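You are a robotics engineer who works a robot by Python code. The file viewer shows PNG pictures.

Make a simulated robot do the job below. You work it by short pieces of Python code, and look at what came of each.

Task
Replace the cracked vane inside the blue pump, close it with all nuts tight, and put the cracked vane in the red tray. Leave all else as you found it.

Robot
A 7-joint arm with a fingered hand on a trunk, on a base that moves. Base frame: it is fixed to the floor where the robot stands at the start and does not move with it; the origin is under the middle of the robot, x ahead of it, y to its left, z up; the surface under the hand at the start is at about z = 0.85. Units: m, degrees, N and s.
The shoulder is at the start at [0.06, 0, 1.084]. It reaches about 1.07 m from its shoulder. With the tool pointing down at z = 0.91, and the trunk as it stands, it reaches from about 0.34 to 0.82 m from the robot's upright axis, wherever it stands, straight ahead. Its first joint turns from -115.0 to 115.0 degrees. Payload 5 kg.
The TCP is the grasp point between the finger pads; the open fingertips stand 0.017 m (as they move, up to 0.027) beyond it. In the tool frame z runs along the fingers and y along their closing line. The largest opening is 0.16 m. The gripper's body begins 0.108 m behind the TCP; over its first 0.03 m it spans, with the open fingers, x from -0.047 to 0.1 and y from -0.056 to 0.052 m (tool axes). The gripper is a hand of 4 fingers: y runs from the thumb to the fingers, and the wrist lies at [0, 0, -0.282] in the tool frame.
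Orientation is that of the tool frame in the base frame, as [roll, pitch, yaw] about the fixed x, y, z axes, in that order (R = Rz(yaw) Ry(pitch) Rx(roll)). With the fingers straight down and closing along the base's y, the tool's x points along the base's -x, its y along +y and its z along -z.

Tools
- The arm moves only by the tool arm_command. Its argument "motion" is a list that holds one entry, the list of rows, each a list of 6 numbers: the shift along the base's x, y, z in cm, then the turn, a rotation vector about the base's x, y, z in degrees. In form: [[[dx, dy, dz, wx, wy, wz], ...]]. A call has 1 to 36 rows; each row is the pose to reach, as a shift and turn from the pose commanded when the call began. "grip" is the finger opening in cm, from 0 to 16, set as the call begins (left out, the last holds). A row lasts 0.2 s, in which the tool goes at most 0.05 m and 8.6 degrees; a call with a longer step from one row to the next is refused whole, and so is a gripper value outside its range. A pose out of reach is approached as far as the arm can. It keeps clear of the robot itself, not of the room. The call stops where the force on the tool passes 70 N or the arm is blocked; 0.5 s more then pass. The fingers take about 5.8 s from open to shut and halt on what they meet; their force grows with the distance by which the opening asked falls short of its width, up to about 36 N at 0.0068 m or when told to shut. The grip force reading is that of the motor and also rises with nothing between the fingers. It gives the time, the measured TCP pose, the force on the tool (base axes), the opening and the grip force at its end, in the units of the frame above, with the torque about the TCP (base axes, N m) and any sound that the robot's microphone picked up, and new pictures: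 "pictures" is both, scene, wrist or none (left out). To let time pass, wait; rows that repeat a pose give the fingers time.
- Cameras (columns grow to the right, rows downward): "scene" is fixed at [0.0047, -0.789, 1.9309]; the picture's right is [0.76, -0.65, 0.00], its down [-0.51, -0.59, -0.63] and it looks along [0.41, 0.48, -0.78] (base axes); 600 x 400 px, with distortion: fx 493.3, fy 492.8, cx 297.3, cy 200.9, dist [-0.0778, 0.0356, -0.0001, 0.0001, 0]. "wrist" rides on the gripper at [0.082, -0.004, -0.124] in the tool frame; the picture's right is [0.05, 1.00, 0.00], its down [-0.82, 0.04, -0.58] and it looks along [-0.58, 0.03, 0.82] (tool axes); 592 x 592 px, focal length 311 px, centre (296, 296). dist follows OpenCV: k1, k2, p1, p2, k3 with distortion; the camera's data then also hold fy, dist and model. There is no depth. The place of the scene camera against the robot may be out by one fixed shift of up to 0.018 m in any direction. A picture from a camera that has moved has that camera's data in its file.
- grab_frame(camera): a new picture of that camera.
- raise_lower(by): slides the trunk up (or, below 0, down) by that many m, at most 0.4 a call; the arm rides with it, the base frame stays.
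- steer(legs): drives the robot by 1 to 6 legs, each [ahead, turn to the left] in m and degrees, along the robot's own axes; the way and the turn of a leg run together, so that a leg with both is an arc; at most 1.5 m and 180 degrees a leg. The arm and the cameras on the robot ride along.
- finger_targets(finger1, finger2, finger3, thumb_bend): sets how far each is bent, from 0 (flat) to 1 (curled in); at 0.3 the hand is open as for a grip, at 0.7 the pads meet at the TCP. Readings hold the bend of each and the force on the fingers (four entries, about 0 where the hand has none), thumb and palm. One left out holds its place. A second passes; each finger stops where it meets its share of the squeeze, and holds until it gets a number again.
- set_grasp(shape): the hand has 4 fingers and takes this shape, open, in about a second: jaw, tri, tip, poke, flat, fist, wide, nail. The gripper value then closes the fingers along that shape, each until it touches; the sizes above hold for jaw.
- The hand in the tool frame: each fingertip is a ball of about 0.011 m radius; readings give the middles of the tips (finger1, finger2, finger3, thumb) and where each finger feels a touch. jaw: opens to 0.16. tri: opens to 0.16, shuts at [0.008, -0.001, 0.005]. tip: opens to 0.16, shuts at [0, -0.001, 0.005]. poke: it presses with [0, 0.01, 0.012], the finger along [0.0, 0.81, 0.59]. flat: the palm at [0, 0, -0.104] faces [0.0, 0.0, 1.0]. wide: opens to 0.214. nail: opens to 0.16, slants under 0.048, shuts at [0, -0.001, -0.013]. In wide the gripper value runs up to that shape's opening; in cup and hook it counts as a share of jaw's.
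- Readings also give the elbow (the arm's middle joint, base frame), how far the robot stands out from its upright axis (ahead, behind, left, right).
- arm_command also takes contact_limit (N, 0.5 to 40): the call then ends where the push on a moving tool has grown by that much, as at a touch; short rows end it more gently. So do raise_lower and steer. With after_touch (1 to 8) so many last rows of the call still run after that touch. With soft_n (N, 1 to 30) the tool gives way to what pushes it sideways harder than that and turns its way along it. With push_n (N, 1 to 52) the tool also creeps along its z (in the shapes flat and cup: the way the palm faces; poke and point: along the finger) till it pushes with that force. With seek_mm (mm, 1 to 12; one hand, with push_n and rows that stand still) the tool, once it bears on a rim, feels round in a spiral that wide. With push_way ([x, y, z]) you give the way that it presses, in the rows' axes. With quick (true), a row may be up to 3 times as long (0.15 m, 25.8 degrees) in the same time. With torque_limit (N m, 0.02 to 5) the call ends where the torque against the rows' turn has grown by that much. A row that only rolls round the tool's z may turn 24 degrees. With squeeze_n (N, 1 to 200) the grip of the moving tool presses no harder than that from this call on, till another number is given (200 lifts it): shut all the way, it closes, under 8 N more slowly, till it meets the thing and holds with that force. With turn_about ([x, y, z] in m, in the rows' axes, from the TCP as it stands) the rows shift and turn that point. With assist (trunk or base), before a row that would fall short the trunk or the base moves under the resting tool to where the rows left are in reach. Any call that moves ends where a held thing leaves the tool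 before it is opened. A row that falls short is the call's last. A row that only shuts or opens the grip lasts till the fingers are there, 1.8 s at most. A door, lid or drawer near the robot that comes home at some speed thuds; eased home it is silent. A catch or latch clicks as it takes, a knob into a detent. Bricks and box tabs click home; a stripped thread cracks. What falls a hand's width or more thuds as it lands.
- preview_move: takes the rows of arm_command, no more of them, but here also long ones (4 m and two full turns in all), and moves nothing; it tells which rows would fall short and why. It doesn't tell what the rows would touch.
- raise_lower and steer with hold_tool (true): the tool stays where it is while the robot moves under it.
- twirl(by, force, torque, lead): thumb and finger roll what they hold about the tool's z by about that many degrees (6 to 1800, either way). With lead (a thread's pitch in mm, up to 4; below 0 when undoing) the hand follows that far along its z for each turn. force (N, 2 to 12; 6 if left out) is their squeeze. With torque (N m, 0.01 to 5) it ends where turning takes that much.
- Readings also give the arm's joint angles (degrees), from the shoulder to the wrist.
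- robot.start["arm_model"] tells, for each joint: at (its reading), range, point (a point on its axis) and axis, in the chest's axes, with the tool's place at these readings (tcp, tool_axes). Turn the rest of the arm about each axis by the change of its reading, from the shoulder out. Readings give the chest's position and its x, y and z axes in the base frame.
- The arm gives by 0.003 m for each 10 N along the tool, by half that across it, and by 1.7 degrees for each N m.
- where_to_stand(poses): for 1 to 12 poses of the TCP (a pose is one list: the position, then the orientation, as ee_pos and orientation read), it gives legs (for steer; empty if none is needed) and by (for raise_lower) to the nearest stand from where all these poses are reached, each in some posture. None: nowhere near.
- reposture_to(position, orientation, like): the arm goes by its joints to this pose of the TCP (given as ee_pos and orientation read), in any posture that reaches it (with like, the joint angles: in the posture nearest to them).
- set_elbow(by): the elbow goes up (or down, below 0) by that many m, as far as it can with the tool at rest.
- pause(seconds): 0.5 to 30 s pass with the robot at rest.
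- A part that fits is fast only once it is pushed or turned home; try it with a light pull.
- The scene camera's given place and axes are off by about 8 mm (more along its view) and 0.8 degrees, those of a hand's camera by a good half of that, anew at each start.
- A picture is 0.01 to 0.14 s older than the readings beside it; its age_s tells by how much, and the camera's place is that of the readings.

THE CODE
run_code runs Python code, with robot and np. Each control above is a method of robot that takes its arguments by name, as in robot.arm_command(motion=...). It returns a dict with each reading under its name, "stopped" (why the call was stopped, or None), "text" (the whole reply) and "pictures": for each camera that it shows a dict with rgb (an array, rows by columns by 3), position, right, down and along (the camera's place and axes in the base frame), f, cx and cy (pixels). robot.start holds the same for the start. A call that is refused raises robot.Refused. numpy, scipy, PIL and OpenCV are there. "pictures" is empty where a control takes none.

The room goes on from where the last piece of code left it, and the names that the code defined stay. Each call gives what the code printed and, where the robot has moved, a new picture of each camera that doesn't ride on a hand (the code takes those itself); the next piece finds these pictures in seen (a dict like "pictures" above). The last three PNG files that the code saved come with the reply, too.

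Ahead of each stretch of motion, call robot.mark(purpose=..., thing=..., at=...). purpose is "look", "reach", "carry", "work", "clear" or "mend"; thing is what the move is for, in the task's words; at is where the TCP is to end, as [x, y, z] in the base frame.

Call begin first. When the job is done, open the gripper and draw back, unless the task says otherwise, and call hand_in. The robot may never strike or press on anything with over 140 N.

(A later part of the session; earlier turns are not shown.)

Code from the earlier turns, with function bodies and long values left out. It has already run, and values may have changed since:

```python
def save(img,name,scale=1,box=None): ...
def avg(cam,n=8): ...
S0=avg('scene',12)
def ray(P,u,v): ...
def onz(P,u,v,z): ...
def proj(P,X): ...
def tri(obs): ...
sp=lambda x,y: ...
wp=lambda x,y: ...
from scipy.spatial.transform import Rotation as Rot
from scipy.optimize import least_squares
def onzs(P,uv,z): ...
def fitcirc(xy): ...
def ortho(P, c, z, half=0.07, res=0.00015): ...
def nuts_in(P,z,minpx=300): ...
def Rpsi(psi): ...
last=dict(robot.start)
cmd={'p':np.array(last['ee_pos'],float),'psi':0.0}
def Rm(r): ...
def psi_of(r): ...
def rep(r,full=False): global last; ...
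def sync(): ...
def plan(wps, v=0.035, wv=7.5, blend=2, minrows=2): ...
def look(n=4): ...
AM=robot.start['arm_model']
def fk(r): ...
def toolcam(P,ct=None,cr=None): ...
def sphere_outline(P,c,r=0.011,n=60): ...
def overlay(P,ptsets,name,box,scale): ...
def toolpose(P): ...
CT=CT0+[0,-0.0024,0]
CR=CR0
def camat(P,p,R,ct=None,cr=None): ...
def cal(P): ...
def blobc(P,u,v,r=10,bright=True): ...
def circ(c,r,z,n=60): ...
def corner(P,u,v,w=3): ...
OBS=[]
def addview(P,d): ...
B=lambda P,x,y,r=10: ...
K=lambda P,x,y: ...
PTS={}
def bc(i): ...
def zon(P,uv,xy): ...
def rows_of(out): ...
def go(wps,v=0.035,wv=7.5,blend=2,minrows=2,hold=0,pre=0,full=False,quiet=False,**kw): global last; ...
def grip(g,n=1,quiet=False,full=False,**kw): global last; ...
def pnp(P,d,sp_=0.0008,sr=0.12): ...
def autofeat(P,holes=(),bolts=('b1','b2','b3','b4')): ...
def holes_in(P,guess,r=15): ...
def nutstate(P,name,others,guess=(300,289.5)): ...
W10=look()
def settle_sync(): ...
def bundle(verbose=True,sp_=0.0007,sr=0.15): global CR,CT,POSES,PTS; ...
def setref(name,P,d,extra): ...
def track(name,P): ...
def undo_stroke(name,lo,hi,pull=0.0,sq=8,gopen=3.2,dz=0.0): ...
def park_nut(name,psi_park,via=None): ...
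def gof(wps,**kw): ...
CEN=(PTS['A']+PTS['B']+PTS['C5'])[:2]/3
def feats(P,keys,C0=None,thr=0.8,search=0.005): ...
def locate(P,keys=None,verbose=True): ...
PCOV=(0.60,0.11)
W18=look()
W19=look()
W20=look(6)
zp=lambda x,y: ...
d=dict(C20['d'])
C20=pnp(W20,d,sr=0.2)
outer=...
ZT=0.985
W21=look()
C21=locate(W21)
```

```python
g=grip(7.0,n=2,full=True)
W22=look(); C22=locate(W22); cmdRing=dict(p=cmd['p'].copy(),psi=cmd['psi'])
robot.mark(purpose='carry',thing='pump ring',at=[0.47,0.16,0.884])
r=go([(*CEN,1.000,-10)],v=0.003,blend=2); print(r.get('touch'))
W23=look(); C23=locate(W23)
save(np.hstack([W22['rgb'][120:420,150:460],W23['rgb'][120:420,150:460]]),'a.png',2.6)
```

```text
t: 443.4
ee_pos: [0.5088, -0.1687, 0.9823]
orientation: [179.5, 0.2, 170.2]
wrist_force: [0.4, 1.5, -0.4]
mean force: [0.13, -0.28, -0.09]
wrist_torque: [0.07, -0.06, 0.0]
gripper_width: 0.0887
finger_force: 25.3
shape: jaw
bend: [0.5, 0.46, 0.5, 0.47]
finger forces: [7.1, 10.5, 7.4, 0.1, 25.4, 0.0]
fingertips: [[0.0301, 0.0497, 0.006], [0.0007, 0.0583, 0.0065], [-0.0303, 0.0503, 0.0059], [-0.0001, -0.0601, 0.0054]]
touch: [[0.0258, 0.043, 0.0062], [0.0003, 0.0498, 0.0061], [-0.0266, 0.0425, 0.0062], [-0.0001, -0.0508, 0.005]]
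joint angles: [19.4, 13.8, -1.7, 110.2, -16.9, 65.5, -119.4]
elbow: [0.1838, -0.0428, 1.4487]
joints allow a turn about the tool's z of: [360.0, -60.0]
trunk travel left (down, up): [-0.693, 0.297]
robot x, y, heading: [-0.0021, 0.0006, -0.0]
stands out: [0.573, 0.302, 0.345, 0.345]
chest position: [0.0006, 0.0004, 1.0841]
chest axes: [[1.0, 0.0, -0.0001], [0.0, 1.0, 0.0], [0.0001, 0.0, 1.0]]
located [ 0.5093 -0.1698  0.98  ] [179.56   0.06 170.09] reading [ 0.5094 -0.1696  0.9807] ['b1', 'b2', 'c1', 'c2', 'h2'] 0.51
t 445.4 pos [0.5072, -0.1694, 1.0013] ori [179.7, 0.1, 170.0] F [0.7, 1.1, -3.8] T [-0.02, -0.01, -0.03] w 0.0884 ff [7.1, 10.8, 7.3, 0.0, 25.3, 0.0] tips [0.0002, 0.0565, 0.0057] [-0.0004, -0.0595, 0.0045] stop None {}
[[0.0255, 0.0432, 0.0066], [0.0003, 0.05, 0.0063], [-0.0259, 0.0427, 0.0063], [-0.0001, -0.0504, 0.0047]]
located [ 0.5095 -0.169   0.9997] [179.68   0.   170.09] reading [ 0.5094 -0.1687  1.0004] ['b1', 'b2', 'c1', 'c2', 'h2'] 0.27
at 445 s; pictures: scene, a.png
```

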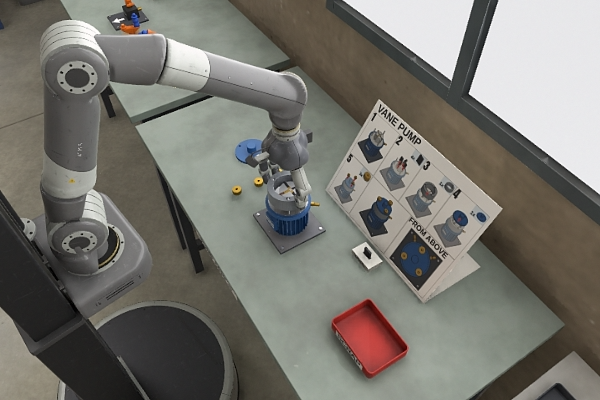

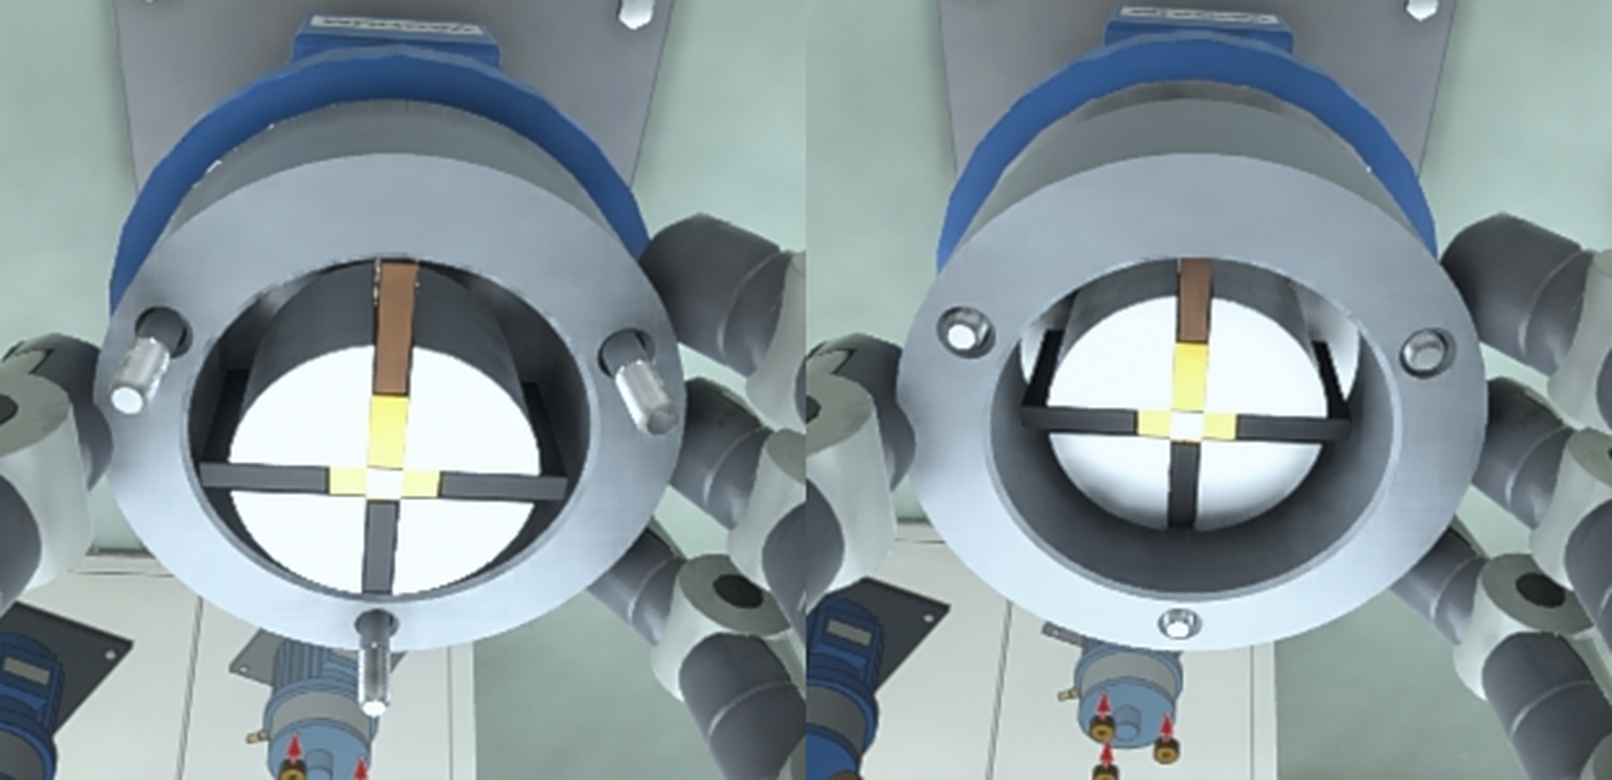

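```python
PRING=(0.47,0.16)
r=go([(*CEN,1.058,-10)],v=0.006,blend=2)
W24=look(); C24=locate(W24)
assert not r['stopped']
go([(0.49,-0.03,1.06,-10),(*PRING,0.98,-10),(*PRING,0.893,-10)],v=0.028,blend=3)
r=go([(*PRING,0.876,-10)],v=0.0015,blend=1,contact_limit=4.5)
cmd['p']=np.array([*PRING,cmd['p'][2]]); cmd['psi']=-10.
W25=look(); print(toolpose(W25)[0]); 
save(np.hstack([W24['rgb'][120:420,150:460],W25['rgb'][120:420,150:460]]),'a.png',2.6)
S1=avg('scene',12); save(S1['rgb'],'s.png',12,(255,160,325,225))
```

```text
t 448.1 pos [0.5075, -0.1681, 1.0597] ori [179.8, 0.2, 170.1] F [-0.1, 0.4, -3.6] T [-0.01, 0.02, -0.01] w 0.0884 ff [7.2, 10.9, 7.2, 0.0, 25.4, 0.0] tips [0.0002, 0.0565, 0.0057] [-0.0004, -0.0595, 0.0045] stop None {}
located [ 0.5095 -0.1687  1.0593] [179.74  -0.01 170.1 ] reading [ 0.509  -0.1684  1.0603] ['b1', 'b2', 'c1', 'c2', 'h1', 'h2', 'sC'] 0.48
t 452.2 pos [0.4701, 0.1602, 0.8936] ori [179.8, 0.1, 170.1] F [-0.9, 0.3, -3.6] T [-0.04, -0.04, 0.0] w 0.0884 ff [7.1, 10.9, 7.2, 0.0, 25.4, 0.0] tips [0.0002, 0.0565, 0.0057] [-0.0004, -0.0595, 0.0045] stop None {}
t 455.2 pos [0.4683, 0.1609, 0.881] ori [179.6, 0.3, 170.1] F [-0.2, 0.5, -1.4] T [0.09, -0.01, 0.02] w 0.0884 ff [7.0, 10.8, 7.1, 0.0, 25.4, 0.1] tips [0.0002, 0.0565, 0.0057] [-0.0004, -0.0595, 0.0045] stop stopped in row 13: the force on the tool changed by as much as was asked; the commanded pose now lies on the row's line, as far along as the tool got {}
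[0.4711 0.1613 0.8811]
at 455 s; pictures: scene, a.png, s.png
```

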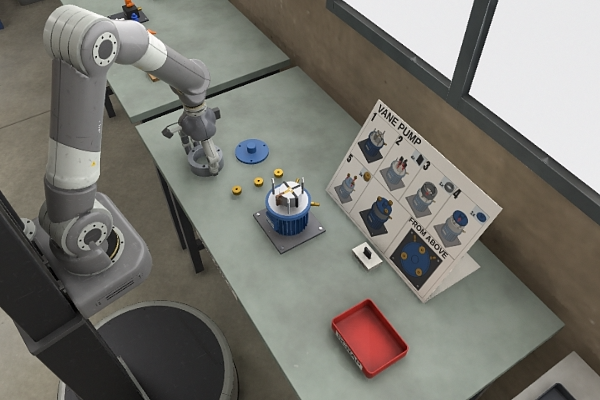

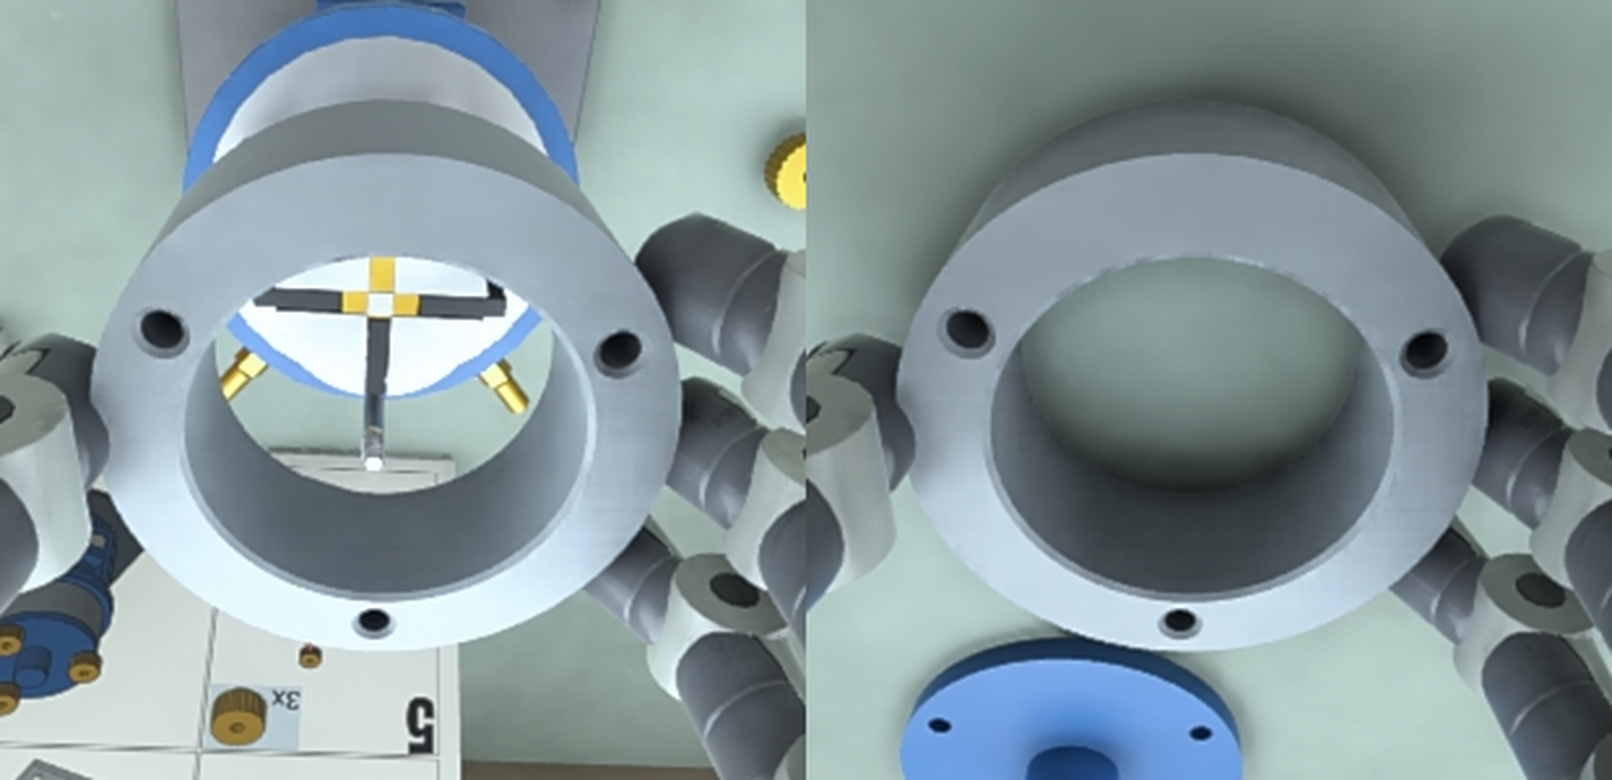

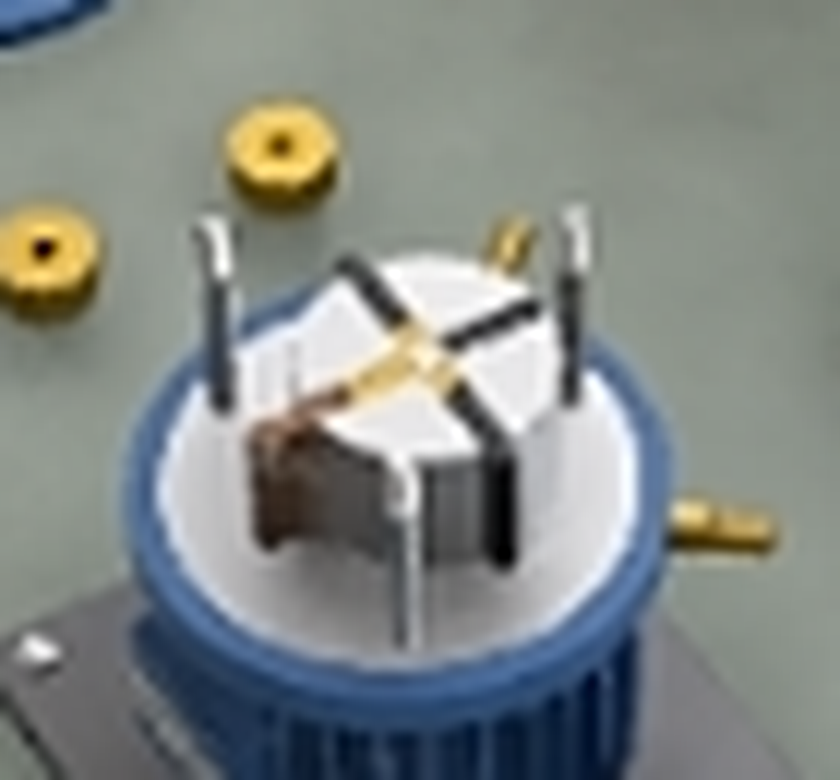

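```python
sd={'A':sp(289,222),'B':sp(195,104),'C':sp(377,100),'b1':sp(254,525),'b2':sp(108,325),'b4':sp(484,408),'c1':sp(246,560),'c2':sp(78,326),'c4':sp(517,423),'h1':sp(672,540),'h2':sp(770,657),'h3':sp(754,492)}
def scam(P,x):
    M=(Rot.from_rotvec(np.radians(x[3:]))*Rot.from_matrix(np.array([S0['right'],S0['down'],S0['along']]).T)).as_matrix()
    Q=dict(P); Q.update(position=S0['position']+x[:3]*1e-3,right=M[:,0],down=M[:,1],along=M[:,2]); return Q
s=least_squares(lambda x:np.r_[x[:3]/12,x[3:]/0.8,((proj(scam(S0,x),np.array([PTS[k] for k in sd]))-np.array(list(sd.values())))/0.3).ravel()],np.zeros(6)); SX=s.x; print(SX,abs(s.fun[6:]).max()*.3)
SC=scam(S0,SX); C10=bc(9)
s9=lambda x,y:(255+x/9-.5,135+y/9-.5)
for n,a_,b_ in [('thumb distal',(540,313),(346,447)),('thumb mid',(625,243),(170,525)),('f2 distal',(270,257),(632,457)),('f1 distal',(60,268),(900,375)),('nut',(430,278),(480,471))]:
    X,e=tri([(SC,*s9(*a_)),(C10,*wp(*b_))]); print(n,C10['tR'].inv().apply(X-C10['tp']),e)
U=np.array([np.cos(np.radians(-9.4)),np.sin(np.radians(-9.4)),0]); V=np.array([-U[1],U[0],0]); Zv=np.array([0,0,1.])
print('plate angle',np.degrees(np.arctan2(*(PTS['c3']+PTS['c4']-PTS['c1']-PTS['c2'])[1::-1])),np.degrees(np.arctan2(*(PTS['c3']-PTS['c4']-PTS['c1']+PTS['c2'])[1::-1]))-90)
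def pf(X): X=np.array(X)-[*CEN,0]; return np.array([X@U,X@V,X[2]])
for n,o in [('poster BL',[(bc(0),*wp(407,414)),(bc(1),*wp(524,433)),(bc(8),*wp(774,221)),(bc(5),*wp(641,385)),(bc(11),*wp(827,260))]),('poster BR',[(bc(11),*wp(533,692)),(SC,424,303)]),('poster TL',[(bc(0),*wp(321,847)),(SC,379,99)])]:
    X,e=tri(o); print(n,X,pf(X),e)
ims=[]
for i,c in ((0,(70,315)),(2,(133,410)),(9,(70,110)),(6,(45,60)),(10,(888,152)),(11,(576,580)),(12,(176,442)),(7,(45,62))):
    u,v=int(c[0]/1.6),int(c[1]/1.6); b=(min(max(u-35,0),522),max(v-35,0)); print(i,b); ims.append(OBS[i][0]['rgb'][b[1]:b[1]+70,b[0]:b[0]+70])
im=np.vstack([np.hstack(ims[:4]),np.hstack(ims[4:])]); save((255*(im/255.)**0.55),'a.png',6)
```

```text
[  0.8122   0.479  -19.5999   0.4976  -0.2157  -0.4915] 0.4645251446966654
thumb distal [ 0.012  -0.0342 -0.0151] [0.0002, 0.0002]
thumb mid [ 0.017  -0.0574 -0.0534] [0.0006, 0.0006]
f2 distal [ 0.0088  0.042  -0.0075] [0.0004, 0.0004]
f1 distal [ 0.0417  0.089  -0.0204] [0.0001, 0.0001]
nut [-0.0008  0.0005 -0.0042] [0.0002, 0.0002]
plate angle -9.502806526442031 -9.39856705094337
poster BL [ 0.6606 -0.1507  0.854 ] [0.1458 0.0436 0.854 ] [0.0017, 0.0007, 0.0013, 0.0008, 0.0008]
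poster BR [ 0.5963 -0.5672  0.8512] [ 0.1504 -0.3778  0.8512] [0.0005, 0.0005]
poster TL [ 0.8131 -0.175   1.1125] [0.3002 0.0444 1.1125] [0.0001, 0.0001]
0 (8, 161)
2 (48, 221)
9 (8, 33)
6 (0, 2)
10 (520, 60)
11 (325, 327)
12 (75, 241)
7 (0, 3)
at 455 s; pictures: a.png
```

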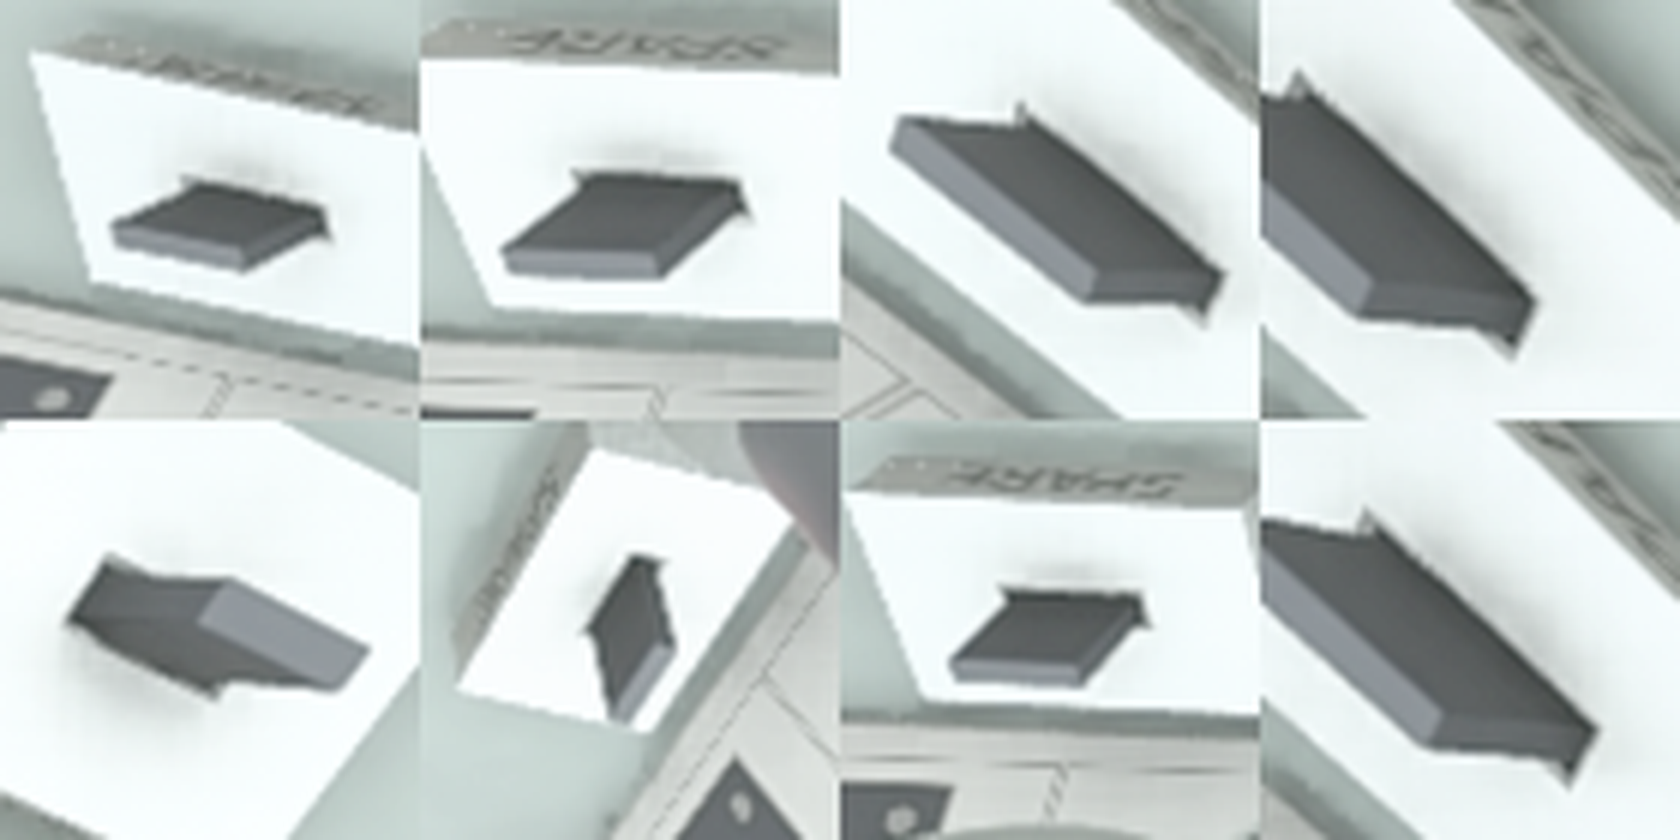

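```python
boxes={0:(8,161,0,0),2:(48,221,420,0),9:(8,33,840,0),6:(0,2,1260,0),10:(520,60,0,420),11:(325,327,420,420),12:(75,241,840,420),7:(0,3,1260,420)}
def bp(i,x,y): b=boxes[i]; return (bc(i),b[0]+(x-b[2])/6-.5,b[1]+(y-b[3])/6-.5)
cs={'near+y':[(0,243,249),(2,657,254),(9,1096,270),(6,1372,281),(10,196,620),(12,1081,664),(7,1444,710)],
'far+y':[(0,242,271),(2,662,280),(9,1083,304),(6,1355,319),(10,228,577),(12,1085,686),(7,1428,746)],
'near-y':[(0,112,222),(2,502,249),(9,901,116),(10,336,692),(12,950,659)],
'far-y':[(0,114,244),(2,508,275),(9,888,150),(10,371,650),(12,955,681)]}
SPC={}
for k,v in cs.items():
    X,e=tri([bp(*o) for o in v]); SPC[k]=X; print(k,X,pf(X),e)
for k in('h1','h2','h3'): print(k,pf(PTS[k]))
# hand outline in the tool's x=0 plane
T=toolcam(W10,CT,CR)
def onx(P,u,v,x=0):
    o,d=ray(P,u,v); return o+d*(x-o[0])/d[0]
for n,p,x in [('th distal cap',(346,447),.0135),('th distal L',(294,455),.0135),('th distal R',(399,455),.0135),('th mid cap',(170,525),.015),('th mid L',(93,555),.015),('th mid R',(262,535),.015),('f2 distal',(632,457),.011),('f2 d L',(591,460),.011),('f2 d R',(673,465),.011),('f2 mid',(757,561),.012),('f2 mid L',(694,555),.012),('f2 mid R',(822,585),.012)]:
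    print(n,onx(T,*wp(*p),x))
print([ (k,pf(PTS[k])) for k in ('A','B','C5')])
```

```text
near+y [ 0.5858 -0.3751  0.8845] [ 0.1086 -0.1901  0.8845] [0.0001, 0.0005, 0.0006, 0.0006, 0.0003, 0.0008, 0.0004]
far+y [ 0.5899 -0.3756  0.8854] [ 0.1128 -0.1899  0.8854] [0.0006, 0.0002, 0.0003, 0.0005, 0.0001, 0.0006, 0.0004]
near-y [ 0.5816 -0.3963  0.8859] [ 0.108  -0.2116  0.8859] [0.0002, 0.0002, 0.0006, 0.0002, 0.0004]
far-y [ 0.5861 -0.3976  0.8857] [ 0.1126 -0.2122  0.8857] [0.0003, 0.0002, 0.0002, 0.0001, 0.0004]
h1 [ 0.0879 -0.1655  0.8636]
h2 [ 0.0881 -0.2352  0.8637]
h3 [ 0.1323 -0.1656  0.8632]
th distal cap [ 0.0135 -0.0335 -0.0173]
th distal L [ 0.0135 -0.0448 -0.0221]
th distal R [ 0.0135 -0.0202 -0.0196]
th mid cap [ 0.015  -0.0594 -0.0503]
th mid L [ 0.015  -0.0683 -0.059 ]
th mid R [ 0.015  -0.0417 -0.0519]
f2 distal [ 0.011   0.0402 -0.0108]
f2 d L [ 0.011   0.0287 -0.0133]
f2 d R [ 0.011   0.0503 -0.0136]
f2 mid [ 0.012   0.0554 -0.0494]
f2 mid L [ 0.012   0.0428 -0.0485]
f2 mid R [ 0.012   0.0654 -0.0552]
[('A', array([-0.0215, -0.037 ,  1.0111])), ('B', array([-0.0214,  0.0372,  1.0108])), ('C5', array([ 0.0429, -0.0002,  1.0133]))]
at 455 s; pictures: none, as the robot has not moved
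```

```python
def Rfull(psi,th=0,ro=0): return Rpsi(psi)*Rot.from_euler('y',th,degrees=True)*Rot.from_euler('x',ro,degrees=True)
cmd.setdefault('th',0.0); cmd.setdefault('ro',0.0)
def plan6(wps,v=0.035,wv=7.5,blend=2,minrows=2,start=None):
    st=start if start is not None else [*cmd['p'],cmd['psi'],cmd['th'],cmd['ro']]
    pts=np.array([st]+[list(w)+[0]*(6-len(w)) for w in wps],float)
    d=np.diff(pts,axis=0); T=np.maximum(np.linalg.norm(d[:,:3],axis=1)/v,np.linalg.norm(d[:,3:],axis=1)/wv); T=np.maximum(T,1e-6)
    if len(wps)>1: T=np.maximum(T,blend)
    s=np.r_[0,np.cumsum(T)]; n=max(int(np.ceil(s[-1]+blend)),minrows)
    ts=np.linspace(-blend/2,s[-1]+blend/2,n+1)[1:]; off=np.linspace(-blend/2,blend/2,21)
    out=np.array([[np.interp(t+off,s,pts[:,k]).mean() for k in range(6)] for t in ts]); out[-1]=pts[-1]; return out
def rows6(out):
    Ri=Rfull(cmd['psi'],cmd['th'],cmd['ro']).inv(); rows=[]; prev=np.zeros(3)
    for o in out:
        w=(Rfull(*o[3:])*Ri).as_rotvec(degrees=True); n=np.linalg.norm(w)
        if n>1e-6:
            w2=w-360*w/n
            if np.linalg.norm(w2-prev)<np.linalg.norm(w-prev): w=w2
        prev=w; rows.append([*map(float,(o[:3]-cmd['p'])*100),*map(float,w)])
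    return rows
def go6(wps,v=0.035,wv=7.5,blend=2,minrows=2,hold=0,pre=0,full=False,**kw):
    out=plan6(wps,v,wv,blend,minrows); rows=rows6(out); rows=[[0.]*6]*pre+rows+[rows[-1]]*hold
    r=robot.arm_command(motion=[rows],**kw); rep(r,full); print('   joints',r['joint angles'])
    if r['stopped'] or 'push_n' in kw:
        st=np.array([*cmd['p'],cmd['psi'],cmd['th'],cmd['ro']]); fine=np.vstack([np.linspace(a,b,10) for a,b in zip(np.vstack([st,out[:-1]]),out)])
        k=np.argmin([np.linalg.norm(o[:3]-r['ee_pos'])+0.1*(Rfull(*o[3:])*Rm(r).inv()).magnitude() for o in fine]); o=fine[k]
    else: o=out[-1]
    cmd.update(p=o[:3].copy(),psi=o[3],th=o[4],ro=o[5]); return r
def W(u,v,z): return np.array([*CEN,0])+u*U+v*V+z*Zv
def fkq(q,ch=np.array([0.0005,0.0004,1.0841])):
    return fk({'joint angles':q,'chest axes':np.eye(3),'chest position':ch})
def ikpath(out,q0,dz=0):
    q=np.array(q0,float); res=[]; ch=np.array([0.0005,0.0004,1.0841+dz]); lo,hi=np.array(AM['range']).T
    for o in out:
        def f(x):
            p,R=fkq(x,ch); return np.r_[(p-o[:3])*1000,(R*Rfull(*o[3:]).inv()).as_rotvec(degrees=True)*3,(x-q)*0.02]
        s=least_squares(f,np.clip(q,lo+.01,hi-.01),bounds=(lo,hi)); q=s.x; sv=np.linalg.svd(s.jac[:6])[1][-1]; res.append((q.round(0),round(np.linalg.norm(s.fun[:6]),1),round(sv,2)))
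    return res
TH=40
hov=W(-0.065,0,1.025); pin=W(-0.035,0,0.982); spare=W(0.1105,-0.191,0.884); tray=np.array([0.425,-0.545,0.90])
wps=[(*PRING,0.96,-10,0),(0.46,0.0,1.08,-100,15),(*hov,-189.4,TH)]
out=plan6(wps,wv=8.3); print(len(out)); print(robot.preview_move(motion=[rows6(out)])['text'])
full=plan6(wps+[(*pin,-189.4,TH),(*hov,-189.4,TH),(*tray,-240,TH),(*spare,-279.4,TH)],wv=16,v=0.07,blend=0.1)
for dz in (0,0.2):
    print('dz',dz)
    for o,r_ in zip(full,ikpath(full,last['joint angles'],dz)): print(o.round(2),*r_)
```

```text
27
would fall short: row 26, 27 (row 26: joint 2, 4 at its end (1 is at the shoulder); short by 0.004 m and 2.0 degrees; the last pose is in reach with the trunk moved by -0.05 m; with assist the robot looks for a place from which the rows are in reach)
fingertips at the last pose, as now bent (base frame): [[0.463, -0.211, 1.039], [0.439, -0.215, 1.02], [0.418, -0.204, 1.0], [0.456, -0.099, 1.021]]
dz 0
[  0.47   0.16   0.95 -10.     0.     0.  ] [ -6.  12.  17. 119. -20.  57. -70.] 0.0 1.31
[  0.47   0.14   0.98 -22.16   2.03   0.  ] [ -4.   9.  14. 118. -19.  64. -66.] 0.0 1.4
[  0.47   0.11   1.   -37.53   4.59   0.  ] [ -2.   7.  12. 117. -17.  69. -59.] 0.0 1.47
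[  0.47   0.08   1.02 -52.91   7.15   0.  ] [  1.   5.   9. 116. -14.  74. -53.] 0.0 1.51
[  0.46   0.06   1.04 -68.29   9.71   0.  ] [  4.   3.   6. 116. -12.  77. -46.] 0.0 1.53
[  0.46   0.03   1.06 -83.67  12.28   0.  ] [  7.  -0.   2. 116.  -9.  79. -39.] 0.0 1.53
[  0.46   0.     1.08 -99.04  14.84   0.  ] [ 10.  -3.  -0. 117.  -7.  80. -30.] 0.0 1.52
[   0.46   -0.03    1.07 -114.08   18.94    0.  ] [ 13.  -5.  -3. 121.  -0.  75. -23.] 0.0 1.48
[   0.46   -0.05    1.06 -129.09   23.14    0.  ] [ 17.  -8.  -6. 126.   7.  67. -15.] 0.0 1.36
[   0.45   -0.08    1.05 -144.11   27.33    0.  ] [ 20. -10.  -8. 131.  15.  59.  -7.] 0.0 1.2
[   0.45   -0.11    1.04 -159.12   31.53    0.  ] [ 23. -13.  -8. 137.  23.  48.   2.] 0.0 1.0
[   0.45   -0.13    1.03 -174.14   35.73    0.  ] [ 25. -16.  -7. 143.  32.  35.  11.] 0.0 0.77
[   0.45   -0.16    1.02 -189.05   39.9     0.  ] [ 31. -17.  -1. 147.  41.  23.  21.] 3.5 0.53
[   0.47   -0.16    0.99 -189.4    40.      0.  ] [ 26. -10.  -4. 147.  61.  16.   5.] 2.6 0.32
[   0.44   -0.19    1.02 -193.19   40.      0.  ] [ 36. -15.   0. 147.  49.  20.  15.] 1.9 0.44
[   0.44   -0.25    0.99 -201.69   40.      0.  ] [ 35.  -8.  -6. 145.  66.  14.   2.] 0.0 0.28
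[   0.44   -0.32    0.97 -210.19   40.      0.  ] [ 38.  -0.  -8. 141.  88.  12. -16.] 0.1 0.21
[   0.43   -0.38    0.95 -218.69   40.      0.  ] [ 35.   8. -15. 136. 108.  11. -31.] 0.1 0.21
[   0.43   -0.45    0.93 -227.19   40.      0.  ] [ 32.  17. -22. 129. 118.  11. -35.] 0.0 0.27
[   0.43   -0.51    0.91 -235.69   40.      0.  ] [ 33.  25. -23. 121. 123.  10. -31.] 0.0 0.32
[   0.45   -0.52    0.9  -245.64   40.      0.  ] [ 21.  31. -32. 117. 134.   4. -23.] 0.0 0.44
[   0.5    -0.47    0.89 -257.09   40.      0.  ] [  5.  36. -39. 114. 145. -10.  -6.] 0.0 0.67
[   0.54   -0.42    0.89 -268.54   40.      0.  ] [ -3.  41. -38. 105. 157. -28.   7.] 0.0 0.97
[   0.59   -0.38    0.88 -279.4    40.      0.  ] [ -2.  45. -30.  94. 164. -48.  24.] 0.0 1.12
dz 0.2
[  0.47   0.16   0.95 -10.     0.     0.  ] [-14.  36.   9. 123. -20.  26. -54.] 0.0 1.03
[  0.47   0.14   0.98 -22.16   2.03   0.  ] [-10.  31.   9. 123. -15.  32. -52.] 0.0 1.1
[  0.47   0.11   1.   -37.53   4.59   0.  ] [ -6.  28.   8. 124. -10.  36. -48.] 0.0 1.14
[  0.47   0.08   1.02 -52.91   7.15   0.  ] [ -2.  25.   6. 125.  -4.  39. -45.] 0.0 1.15
[  0.46   0.06   1.04 -68.29   9.71   0.  ] [  2.  22.   5. 126.   2.  42. -41.] 0.0 1.13
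[  0.46   0.03   1.06 -83.67  12.28   0.  ] [  6.  18.   2. 128.   8.  43. -37.] 0.0 1.1
[  0.46   0.     1.08 -99.04  14.84   0.  ] [ 10.  14.  -1. 130.  13.  45. -33.] 0.0 1.06
[   0.46   -0.03    1.07 -114.08   18.94    0.  ] [ 15.  14.  -2. 134.  25.  41. -33.] 0.0 0.94
[   0.46   -0.05    1.06 -129.09   23.14    0.  ] [ 20.  14.  -3. 138.  40.  36. -37.] 0.0 0.78
[   0.45   -0.08    1.05 -144.11   27.33    0.  ] [ 26.  15.  -3. 142.  61.  31. -46.] 0.0 0.62
[   0.45   -0.11    1.04 -159.12   31.53    0.  ] [ 27.  16.  -5. 147.  88.  30. -62.] 0.0 0.54
[   0.45   -0.13    1.03 -174.14   35.73    0.  ] [ 36.  18.   1. 147. 103.  28. -66.] 15.6 0.51
[   0.45   -0.16    1.02 -189.05   39.9     0.  ] [ 49.  21.  15. 147. 132.  23. -81.] 30.1 0.52
[   0.47   -0.16    0.99 -189.4    40.      0.  ] [  45.   29.   14.  147.  150.   35. -104.] 15.6 0.81
[   0.44   -0.19    1.02 -193.19   40.      0.  ] [  65.   26.   29.  147.  154.   24. -105.] 24.0 0.7
[   0.44   -0.25    0.99 -201.69   40.      0.  ] [  63.   31.   22.  147.  160.   38. -116.] 4.0 0.91
[   0.44   -0.32    0.97 -210.19   40.      0.  ] [  64.   36.   18.  142.  163.   40. -116.] 0.0 0.99
[   0.43   -0.38    0.95 -218.69   40.      0.  ] [  59.   40.   10.  135.  164.   39. -109.] 0.0 1.01
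[   0.43   -0.45    0.93 -227.19   40.      0.  ] [ 51.  45.  -1. 126. 164.  36. -97.] 0.0 1.01
[   0.43   -0.51    0.91 -235.69   40.      0.  ] [ 44.  51. -11. 117. 164.  32. -82.] 0.0 1.02
[   0.45   -0.52    0.9  -245.64   40.      0.  ] [ 23.  59. -29. 112. 164.  26. -52.] 0.0 1.07
[   0.5    -0.47    0.89 -257.09   40.      0.  ] [  2.  67. -41. 108. 164.  11. -16.] 0.0 1.14
[   0.54   -0.42    0.89 -268.54   40.      0.  ] [ -4.  69. -39.  99. 164. -10.  10.] 0.0 1.13
[   0.59   -0.38    0.88 -279.4    40.      0.  ] [ -2.  69. -31.  87. 164. -33.  30.] 0.0 1.1
at 455 s; pictures: scene
```

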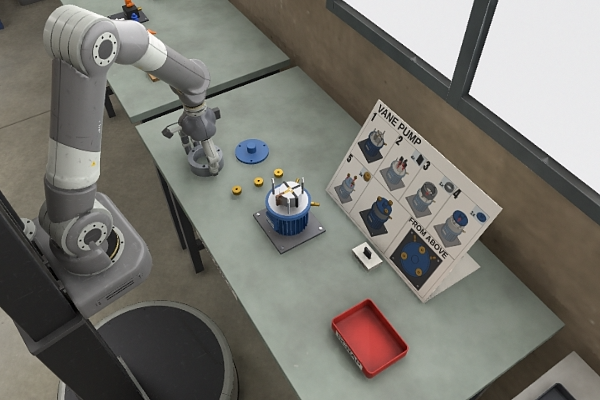

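```python
def ikpath(out,q0,dz=0,dx=0):
    q=np.array(q0,float); res=[]; ch=np.array([0.0005+dx,0.0004,1.0841+dz]); lo,hi=np.array(AM['range']).T
    for o in out:
        def f(x):
            p,R=fkq(x,ch); return np.r_[(p-o[:3])*1000,(R*Rfull(*o[3:]).inv()).as_rotvec(degrees=True)*3,(x-q)*0.02]
        s=least_squares(f,np.clip(q,lo+.01,hi-.01),bounds=(lo,hi)); q=s.x; sv=np.linalg.svd(s.jac[:6])[1][-1]; res.append((q.round(0),round(np.linalg.norm(s.fun[:6]),1),round(sv,2)))
    return res
for dx,dz in ((0,-0.15),(-0.1,0),(-0.15,0),(-0.1,-0.1),(-0.15,-0.1),(-0.12,-0.15)):
    print('dx,dz',dx,dz); res=ikpath(full,last['joint angles'],dz,dx)
    for i in (0,12,13,19,23): print('  ',full[i].round(2),*res[i])
print(robot.where_to_stand(poses=[[*map(float,p),*map(float,Rfull(a_,b_).as_euler('xyz',degrees=True))] for p,a_,b_ in [(hov,-189.4,TH),(pin,-189.4,TH),(spare,-279.4,TH),((0.6,0.11,0.878),-10,0),((0.552,-0.177,1.05),-10,0)]])['text'])
```

```text
dx,dz 0 -0.15
   [  0.47   0.16   0.95 -10.     0.     0.  ] [ -6.   2.  16. 107. -25.  84. -82.] 0.0 1.41
   [   0.45   -0.16    1.02 -189.05   39.9     0.  ] [ 35. -18.   0. 122.   7.  61.  35.] 37.7 1.28
   [   0.47   -0.16    0.99 -189.4    40.      0.  ] [ 32. -18.   0. 128.  12.  48.  39.] 22.7 1.04
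   [   0.43   -0.51    0.91 -235.69   40.      0.  ] [ 46.   9.  -9. 115.  -4.  19.  86.] 0.0 0.45
   [   0.59   -0.38    0.88 -279.4    40.      0.  ] [-10.  36. -42.  89. -36.  63. 158.] 0.0 1.1
dx,dz -0.1 0
   [  0.47   0.16   0.95 -10.     0.     0.  ] [ -6.  24.  14. 102. -25.  64. -74.] 0.0 1.3
   [   0.45   -0.16    1.02 -189.05   39.9     0.  ] [ 15.  -4.  -8. 136.  39.  14.  34.] 0.0 0.29
   [   0.47   -0.16    0.99 -189.4    40.      0.  ] [ 17.   2.  -5. 134.  62.  11.  13.] 0.1 0.2
   [   0.43   -0.51    0.91 -235.69   40.      0.  ] [ 25.  32. -25. 109.  69.   5.  34.] 0.0 0.23
   [   0.59   -0.38    0.88 -279.4    40.      0.  ] [-18.  83. -83.  70.  28.  72. 129.] 0.0 1.01
dx,dz -0.15 0
   [  0.47   0.16   0.95 -10.     0.     0.  ] [ -6.  30.  13.  92. -27.  69. -77.] 0.0 1.21
   [   0.45   -0.16    1.02 -189.05   39.9     0.  ] [  6.   3. -14. 128.  35.  14.  40.] 0.0 0.29
   [   0.47   -0.16    0.99 -189.4    40.      0.  ] [ 14.   8.  -6. 127.  52.  10.  26.] 0.0 0.23
   [   0.43   -0.51    0.91 -235.69   40.      0.  ] [ 16.  38. -32. 102.  51.  10.  56.] 0.0 0.49
   [   0.59   -0.38    0.88 -279.4    40.      0.  ] [-10.  84. -80.  53.  20.  79. 135.] 0.0 0.81
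dx,dz -0.1 -0.1
   [  0.47   0.16   0.95 -10.     0.     0.  ] [ -5.  18.  15.  95. -28.  80. -81.] 0.0 1.26
   [   0.45   -0.16    1.02 -189.05   39.9     0.  ] [ 23. -12.  -0. 127.  12.  32.  54.] 0.0 0.69
   [   0.47   -0.16    0.99 -189.4    40.      0.  ] [ 22.  -7.  -0. 127.  16.  26.  53.] 0.0 0.53
   [   0.43   -0.51    0.91 -235.69   40.      0.  ] [ 26.  22. -22. 106.   0.  16.  94.] 0.0 0.64
   [   0.59   -0.38    0.88 -279.4    40.      0.  ] [-11.  59. -57.  67. -11.  70. 144.] 0.0 0.94
dx,dz -0.15 -0.1
   [  0.47   0.16   0.95 -10.     0.     0.  ] [ -6.  25.  14.  84. -30.  84. -84.] 0.0 1.15
   [   0.45   -0.16    1.02 -189.05   39.9     0.  ] [ 12.  -5.  -7. 120.   7.  30.  61.] 0.0 0.61
   [   0.47   -0.16    0.99 -189.4    40.      0.  ] [ 12.   0.  -7. 120.  11.  25.  59.] 0.0 0.5
   [   0.43   -0.51    0.91 -235.69   40.      0.  ] [ 20.  28. -28.  99.   4.  20.  93.] 0.0 0.8
   [   0.59   -0.38    0.88 -279.4    40.      0.  ] [ -5.  67. -58.  49. -10.  82. 141.] 0.0 0.71
dx,dz -0.12 -0.15
   [  0.47   0.16   0.95 -10.     0.     0.  ] [ -6.  19.  15.  86. -32.  90. -86.] 0.0 1.16
   [   0.45   -0.16    1.02 -189.05   39.9     0.  ] [ 19. -11.  -2. 118.   3.  40.  59.] 0.0 0.82
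   [   0.47   -0.16    0.99 -189.4    40.      0.  ] [ 19.  -7.  -2. 119.   6.  34.  59.] 0.0 0.69
   [   0.43   -0.51    0.91 -235.69   40.      0.  ] [ 27.  21. -20. 100.  -9.  25.  98.] 0.0 0.72
   [   0.59   -0.38    0.88 -279.4    40.      0.  ] [ -5.  55. -46.  57. -25.  80. 145.] 0.0 0.81
legs: []
by: -0.1
at 455 s; pictures: scene
```

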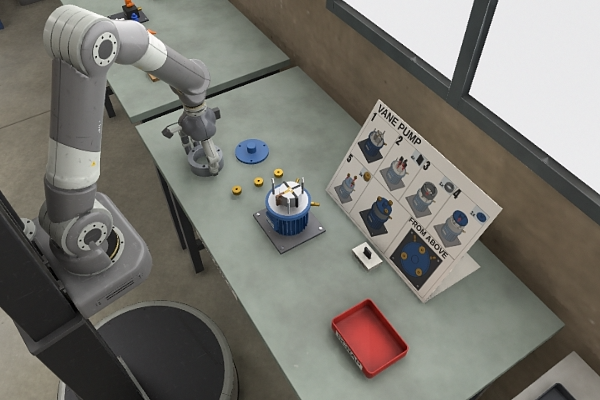

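```python
robot.mark(purpose='clear',thing='pump ring',at=[*PRING,0.98])
cmd['p'][2]=0.8811
go6([(*PRING,0.8806,-10)],minrows=6,blend=1,grip=11.6)
W26=look(); print(toolpose(W26)[0],last['fingertips'])
r=go6([(*PRING,0.98,-10)],v=0.02,blend=2)
if r['stopped']: settle_sync(); go6([(*PRING,0.98,-10)],v=0.02,blend=2)
robot.mark(purpose='reach',thing='cracked vane',at=[float(x) for x in pin])
rep(robot.steer(legs=[[-0.12,0]],hold_tool=True),True)
rep(robot.raise_lower(by=-0.12,hold_tool=True),True)
rep(robot.set_grasp(shape='tip'))
W27=look(); print(toolpose(W27)[0],toolpose(W27)[1].as_euler('xyz',degrees=True))
save(np.hstack([W26['rgb'][120:420,150:460],W27['rgb'][60:360,150:460]]),'a.png',2.6)
```

```text
t 457.6 pos [0.4694, 0.1627, 0.8797] ori [179.8, 0.2, 170.0] F [0.1, 1.3, -0.2] T [0.02, 0.01, 0.0] w 0.1155 ff [0.0, 0.1, 0.1, 0.0, 0.0, 0.0] tips [0.0006, 0.069, 0.0067] [0.0007, -0.0708, 0.0042] stop None {}
   joints [-7.4, 18.6, 15.8, 122.4, -19.6, 46.0, -63.8]
[0.4702 0.161  0.8786] [[0.0301, 0.0687, 0.0074], [0.0006, 0.069, 0.0067], [-0.0309, 0.0695, 0.0065], [0.0007, -0.0708, 0.0042]]
t 459.3 pos [0.4689, 0.1619, 0.9794] ori [179.7, 0.3, 170.1] F [-0.6, -0.2, 0.4] T [-0.01, -0.02, -0.03] w 0.1155 ff [0.1, 0.0, 0.0, 0.0, 0.0, 0.0] tips [0.0006, 0.069, 0.0067] [0.0007, -0.0708, 0.0042] stop None {}
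   joints [-5.6, 9.0, 17.2, 117.4, -20.1, 62.8, -72.7]
t: 462.3
ee_pos: [0.472, 0.1623, 0.9789]
orientation: [179.8, 0.2, 170.1]
wrist_force: [0.2, -0.1, -1.1]
wrist_torque: [-0.02, -0.03, 0.01]
gripper_width: 0.1155
finger_force: 0.1
shape: jaw
bend: [0.41, 0.41, 0.41, 0.42]
finger forces: [0.0, 0.1, 0.1, 0.0, 0.0, 0.0]
fingertips: [[0.0301, 0.0687, 0.0074], [0.0006, 0.069, 0.0067], [-0.0309, 0.0695, 0.0065], [0.0007, -0.0708, 0.0042]]
joint angles: [-5.2, 24.2, 14.9, 96.3, -26.4, 70.7, -77.3]
elbow: [0.1315, 0.028, 1.4222]
trunk travel left (down, up): [-0.693, 0.297]
robot x, y, heading: [-0.1154, 0.0021, -0.1]
stands out: [0.647, 0.302, 0.345, 0.345]
chest position: [-0.1168, -0.0019, 1.0844]
chest axes: [[1.0, 0.0018, -0.0003], [-0.0018, 1.0, -0.0001], [0.0003, 0.0001, 1.0]]
t: 464.8
ee_pos: [0.4708, 0.1626, 0.9797]
orientation: [179.7, 0.2, 170.1]
wrist_force: [-0.2, 1.0, 0.3]
wrist_torque: [-0.01, -0.02, -0.02]
gripper_width: 0.1155
finger_force: 0.1
shape: jaw
bend: [0.41, 0.41, 0.41, 0.42]
finger forces: [0.0, 0.0, 0.0, 0.0, 0.0, 0.0]
fingertips: [[0.0301, 0.0687, 0.0074], [0.0006, 0.069, 0.0067], [-0.0309, 0.0695, 0.0065], [0.0007, -0.0708, 0.0042]]
joint angles: [-5.3, 19.0, 15.1, 85.5, -31.6, 90.5, -86.1]
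elbow: [0.1006, 0.0254, 1.318]
trunk travel left (down, up): [-0.573, 0.417]
robot x, y, heading: [-0.1153, 0.0021, -0.1]
stands out: [0.647, 0.302, 0.345, 0.345]
chest position: [-0.1171, 0.0, 0.9637]
chest axes: [[1.0, 0.0019, 0.0], [-0.0019, 1.0, -0.0001], [0.0, 0.0001, 1.0]]
t 465.7 pos [0.4722, 0.163, 0.9796] ori [179.7, 0.2, 170.1] F [-0.6, 0.0, -0.3] T [-0.01, 0.03, 0.0] w 0.1586 ff [0.0, 0.0, 0.0, 0.0, 0.0, 0.0] tips [0.0002, 0.089, 0.0063] [-0.0004, -0.0911, 0.0049] stop None {}
[0.4711 0.1624 0.9773] [179.7093  -0.038  170.1237]
at 466 s; pictures: scene, a.png
```

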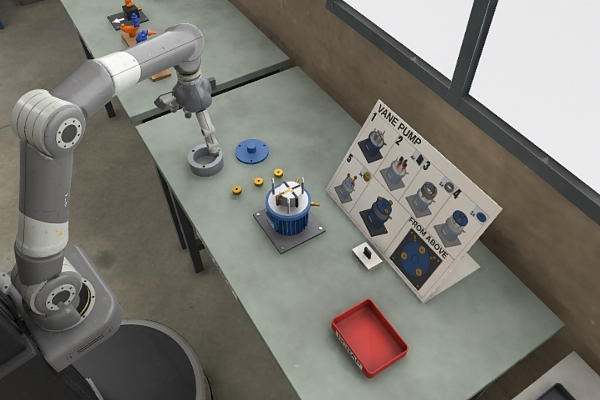

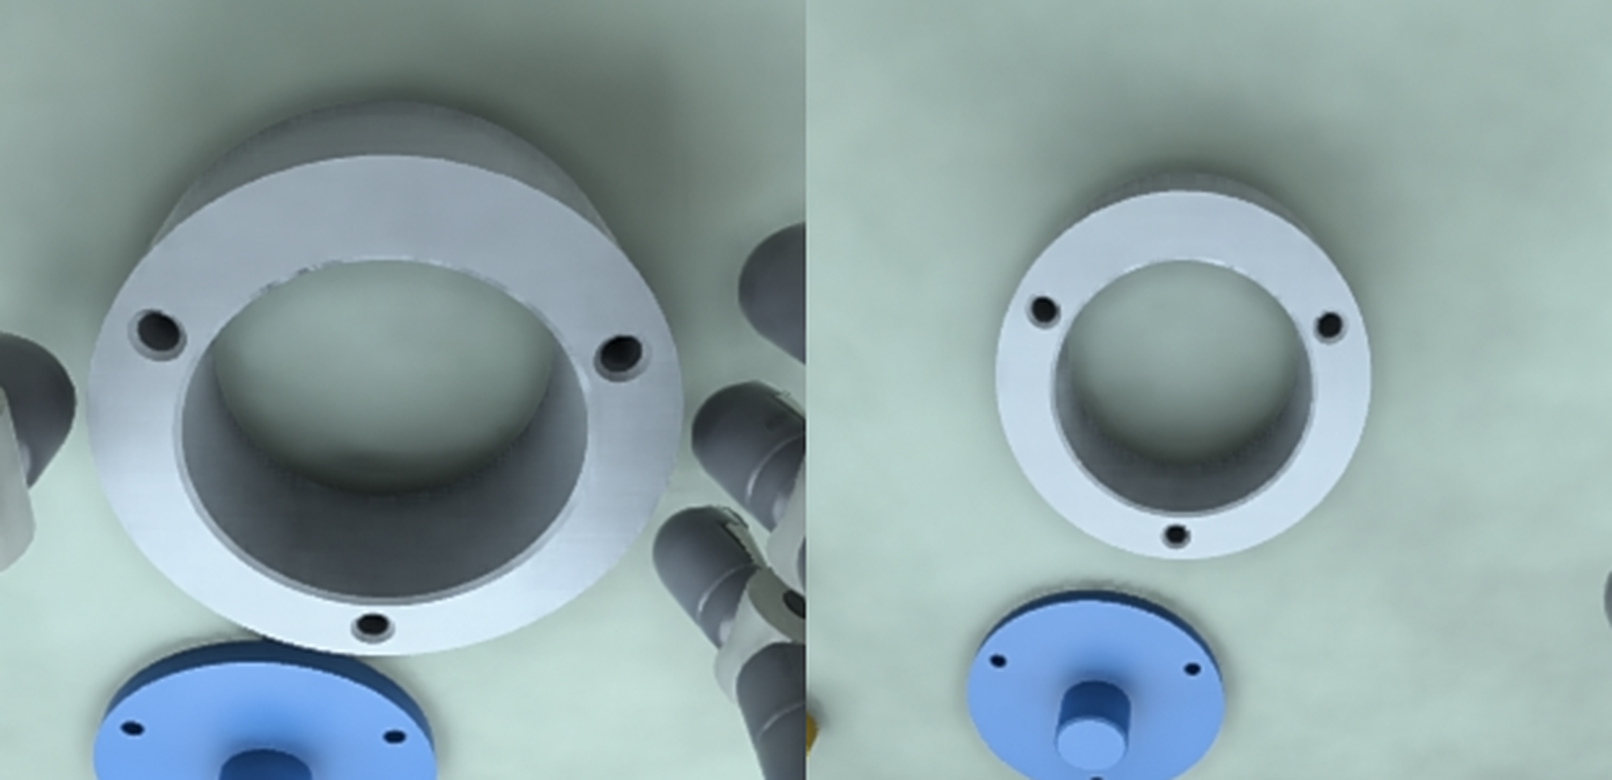

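```python
cmd['p']=np.array([0.4712,0.1620,0.9790])
hov=W(-0.058,0,0.998)
wps=[(0.44,-0.02,1.085,-115,22),(*W(-0.09,0,1.045),-189.4,TH),(*hov,-189.4,TH)]
out=plan6(wps,wv=7.2,v=0.022); print(len(out)); t=robot.preview_move(motion=[rows6(out)])['text']; print(t)
assert 'would fall short: row' not in t
go6(wps,wv=7.2,v=0.022,grip=1.5,squeeze_n=15,full=True)
W28=look(6); C28=locate(W28); save(W28['rgb'],'w.png',1.6); save(W28['rgb'],'a.png',5,(180,90,420,340))
S=avg('scene',8); save(S['rgb'],'s.png',8,(215,130,335,240))
```

```text
31
every row is in reach
fingertips at the last pose, as now bent (base frame): [[0.447, -0.284, 1.028], [0.441, -0.25, 0.994], [0.401, -0.276, 0.989], [0.47, -0.071, 0.994]]
t: 472.3
ee_pos: [0.4526, -0.1594, 0.9992]
orientation: [179.9, -39.6, -9.3]
wrist_force: [0.1, 0.1, -0.4]
wrist_torque: [0.0, 0.0, 0.0]
gripper_width: 0.014
finger_force: 0.1
shape: tip
bend: [0.01, 0.66, 0.01, 0.67]
finger forces: [0.0, 0.1, 0.0, 0.0, 0.1, 0.0]
fingertips: [[0.0304, 0.1248, -0.0145], [0.0006, 0.018, 0.0063], [-0.0294, 0.1251, -0.0151], [0.0, -0.0204, 0.0042]]
joint angles: [21.7, -7.8, 0.2, 123.8, 9.7, 30.1, 57.4]
elbow: [-0.0698, 0.0036, 1.352]
joints allow a turn about the tool's z of: [120.0, -260.0]
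trunk travel left (down, up): [-0.573, 0.417]
robot x, y, heading: [-0.1153, 0.0021, -0.1]
stands out: [0.597, 0.302, 0.345, 0.345]
chest position: [-0.1169, -0.0002, 0.9637]
chest axes: [[1.0, 0.0019, -0.0003], [-0.0019, 1.0, 0.0001], [0.0003, -0.0001, 1.0]]
   joints [21.7, -7.8, 0.2, 123.8, 9.7, 30.1, 57.4]
located [ 0.4534 -0.1603  0.9971] [179.75 -39.46  -9.29] reading [ 0.4538 -0.1603  0.9973] ['h1', 'h2', 'h3'] 0.25
at 472 s; pictures: scene, w.png, a.png, s.png
```

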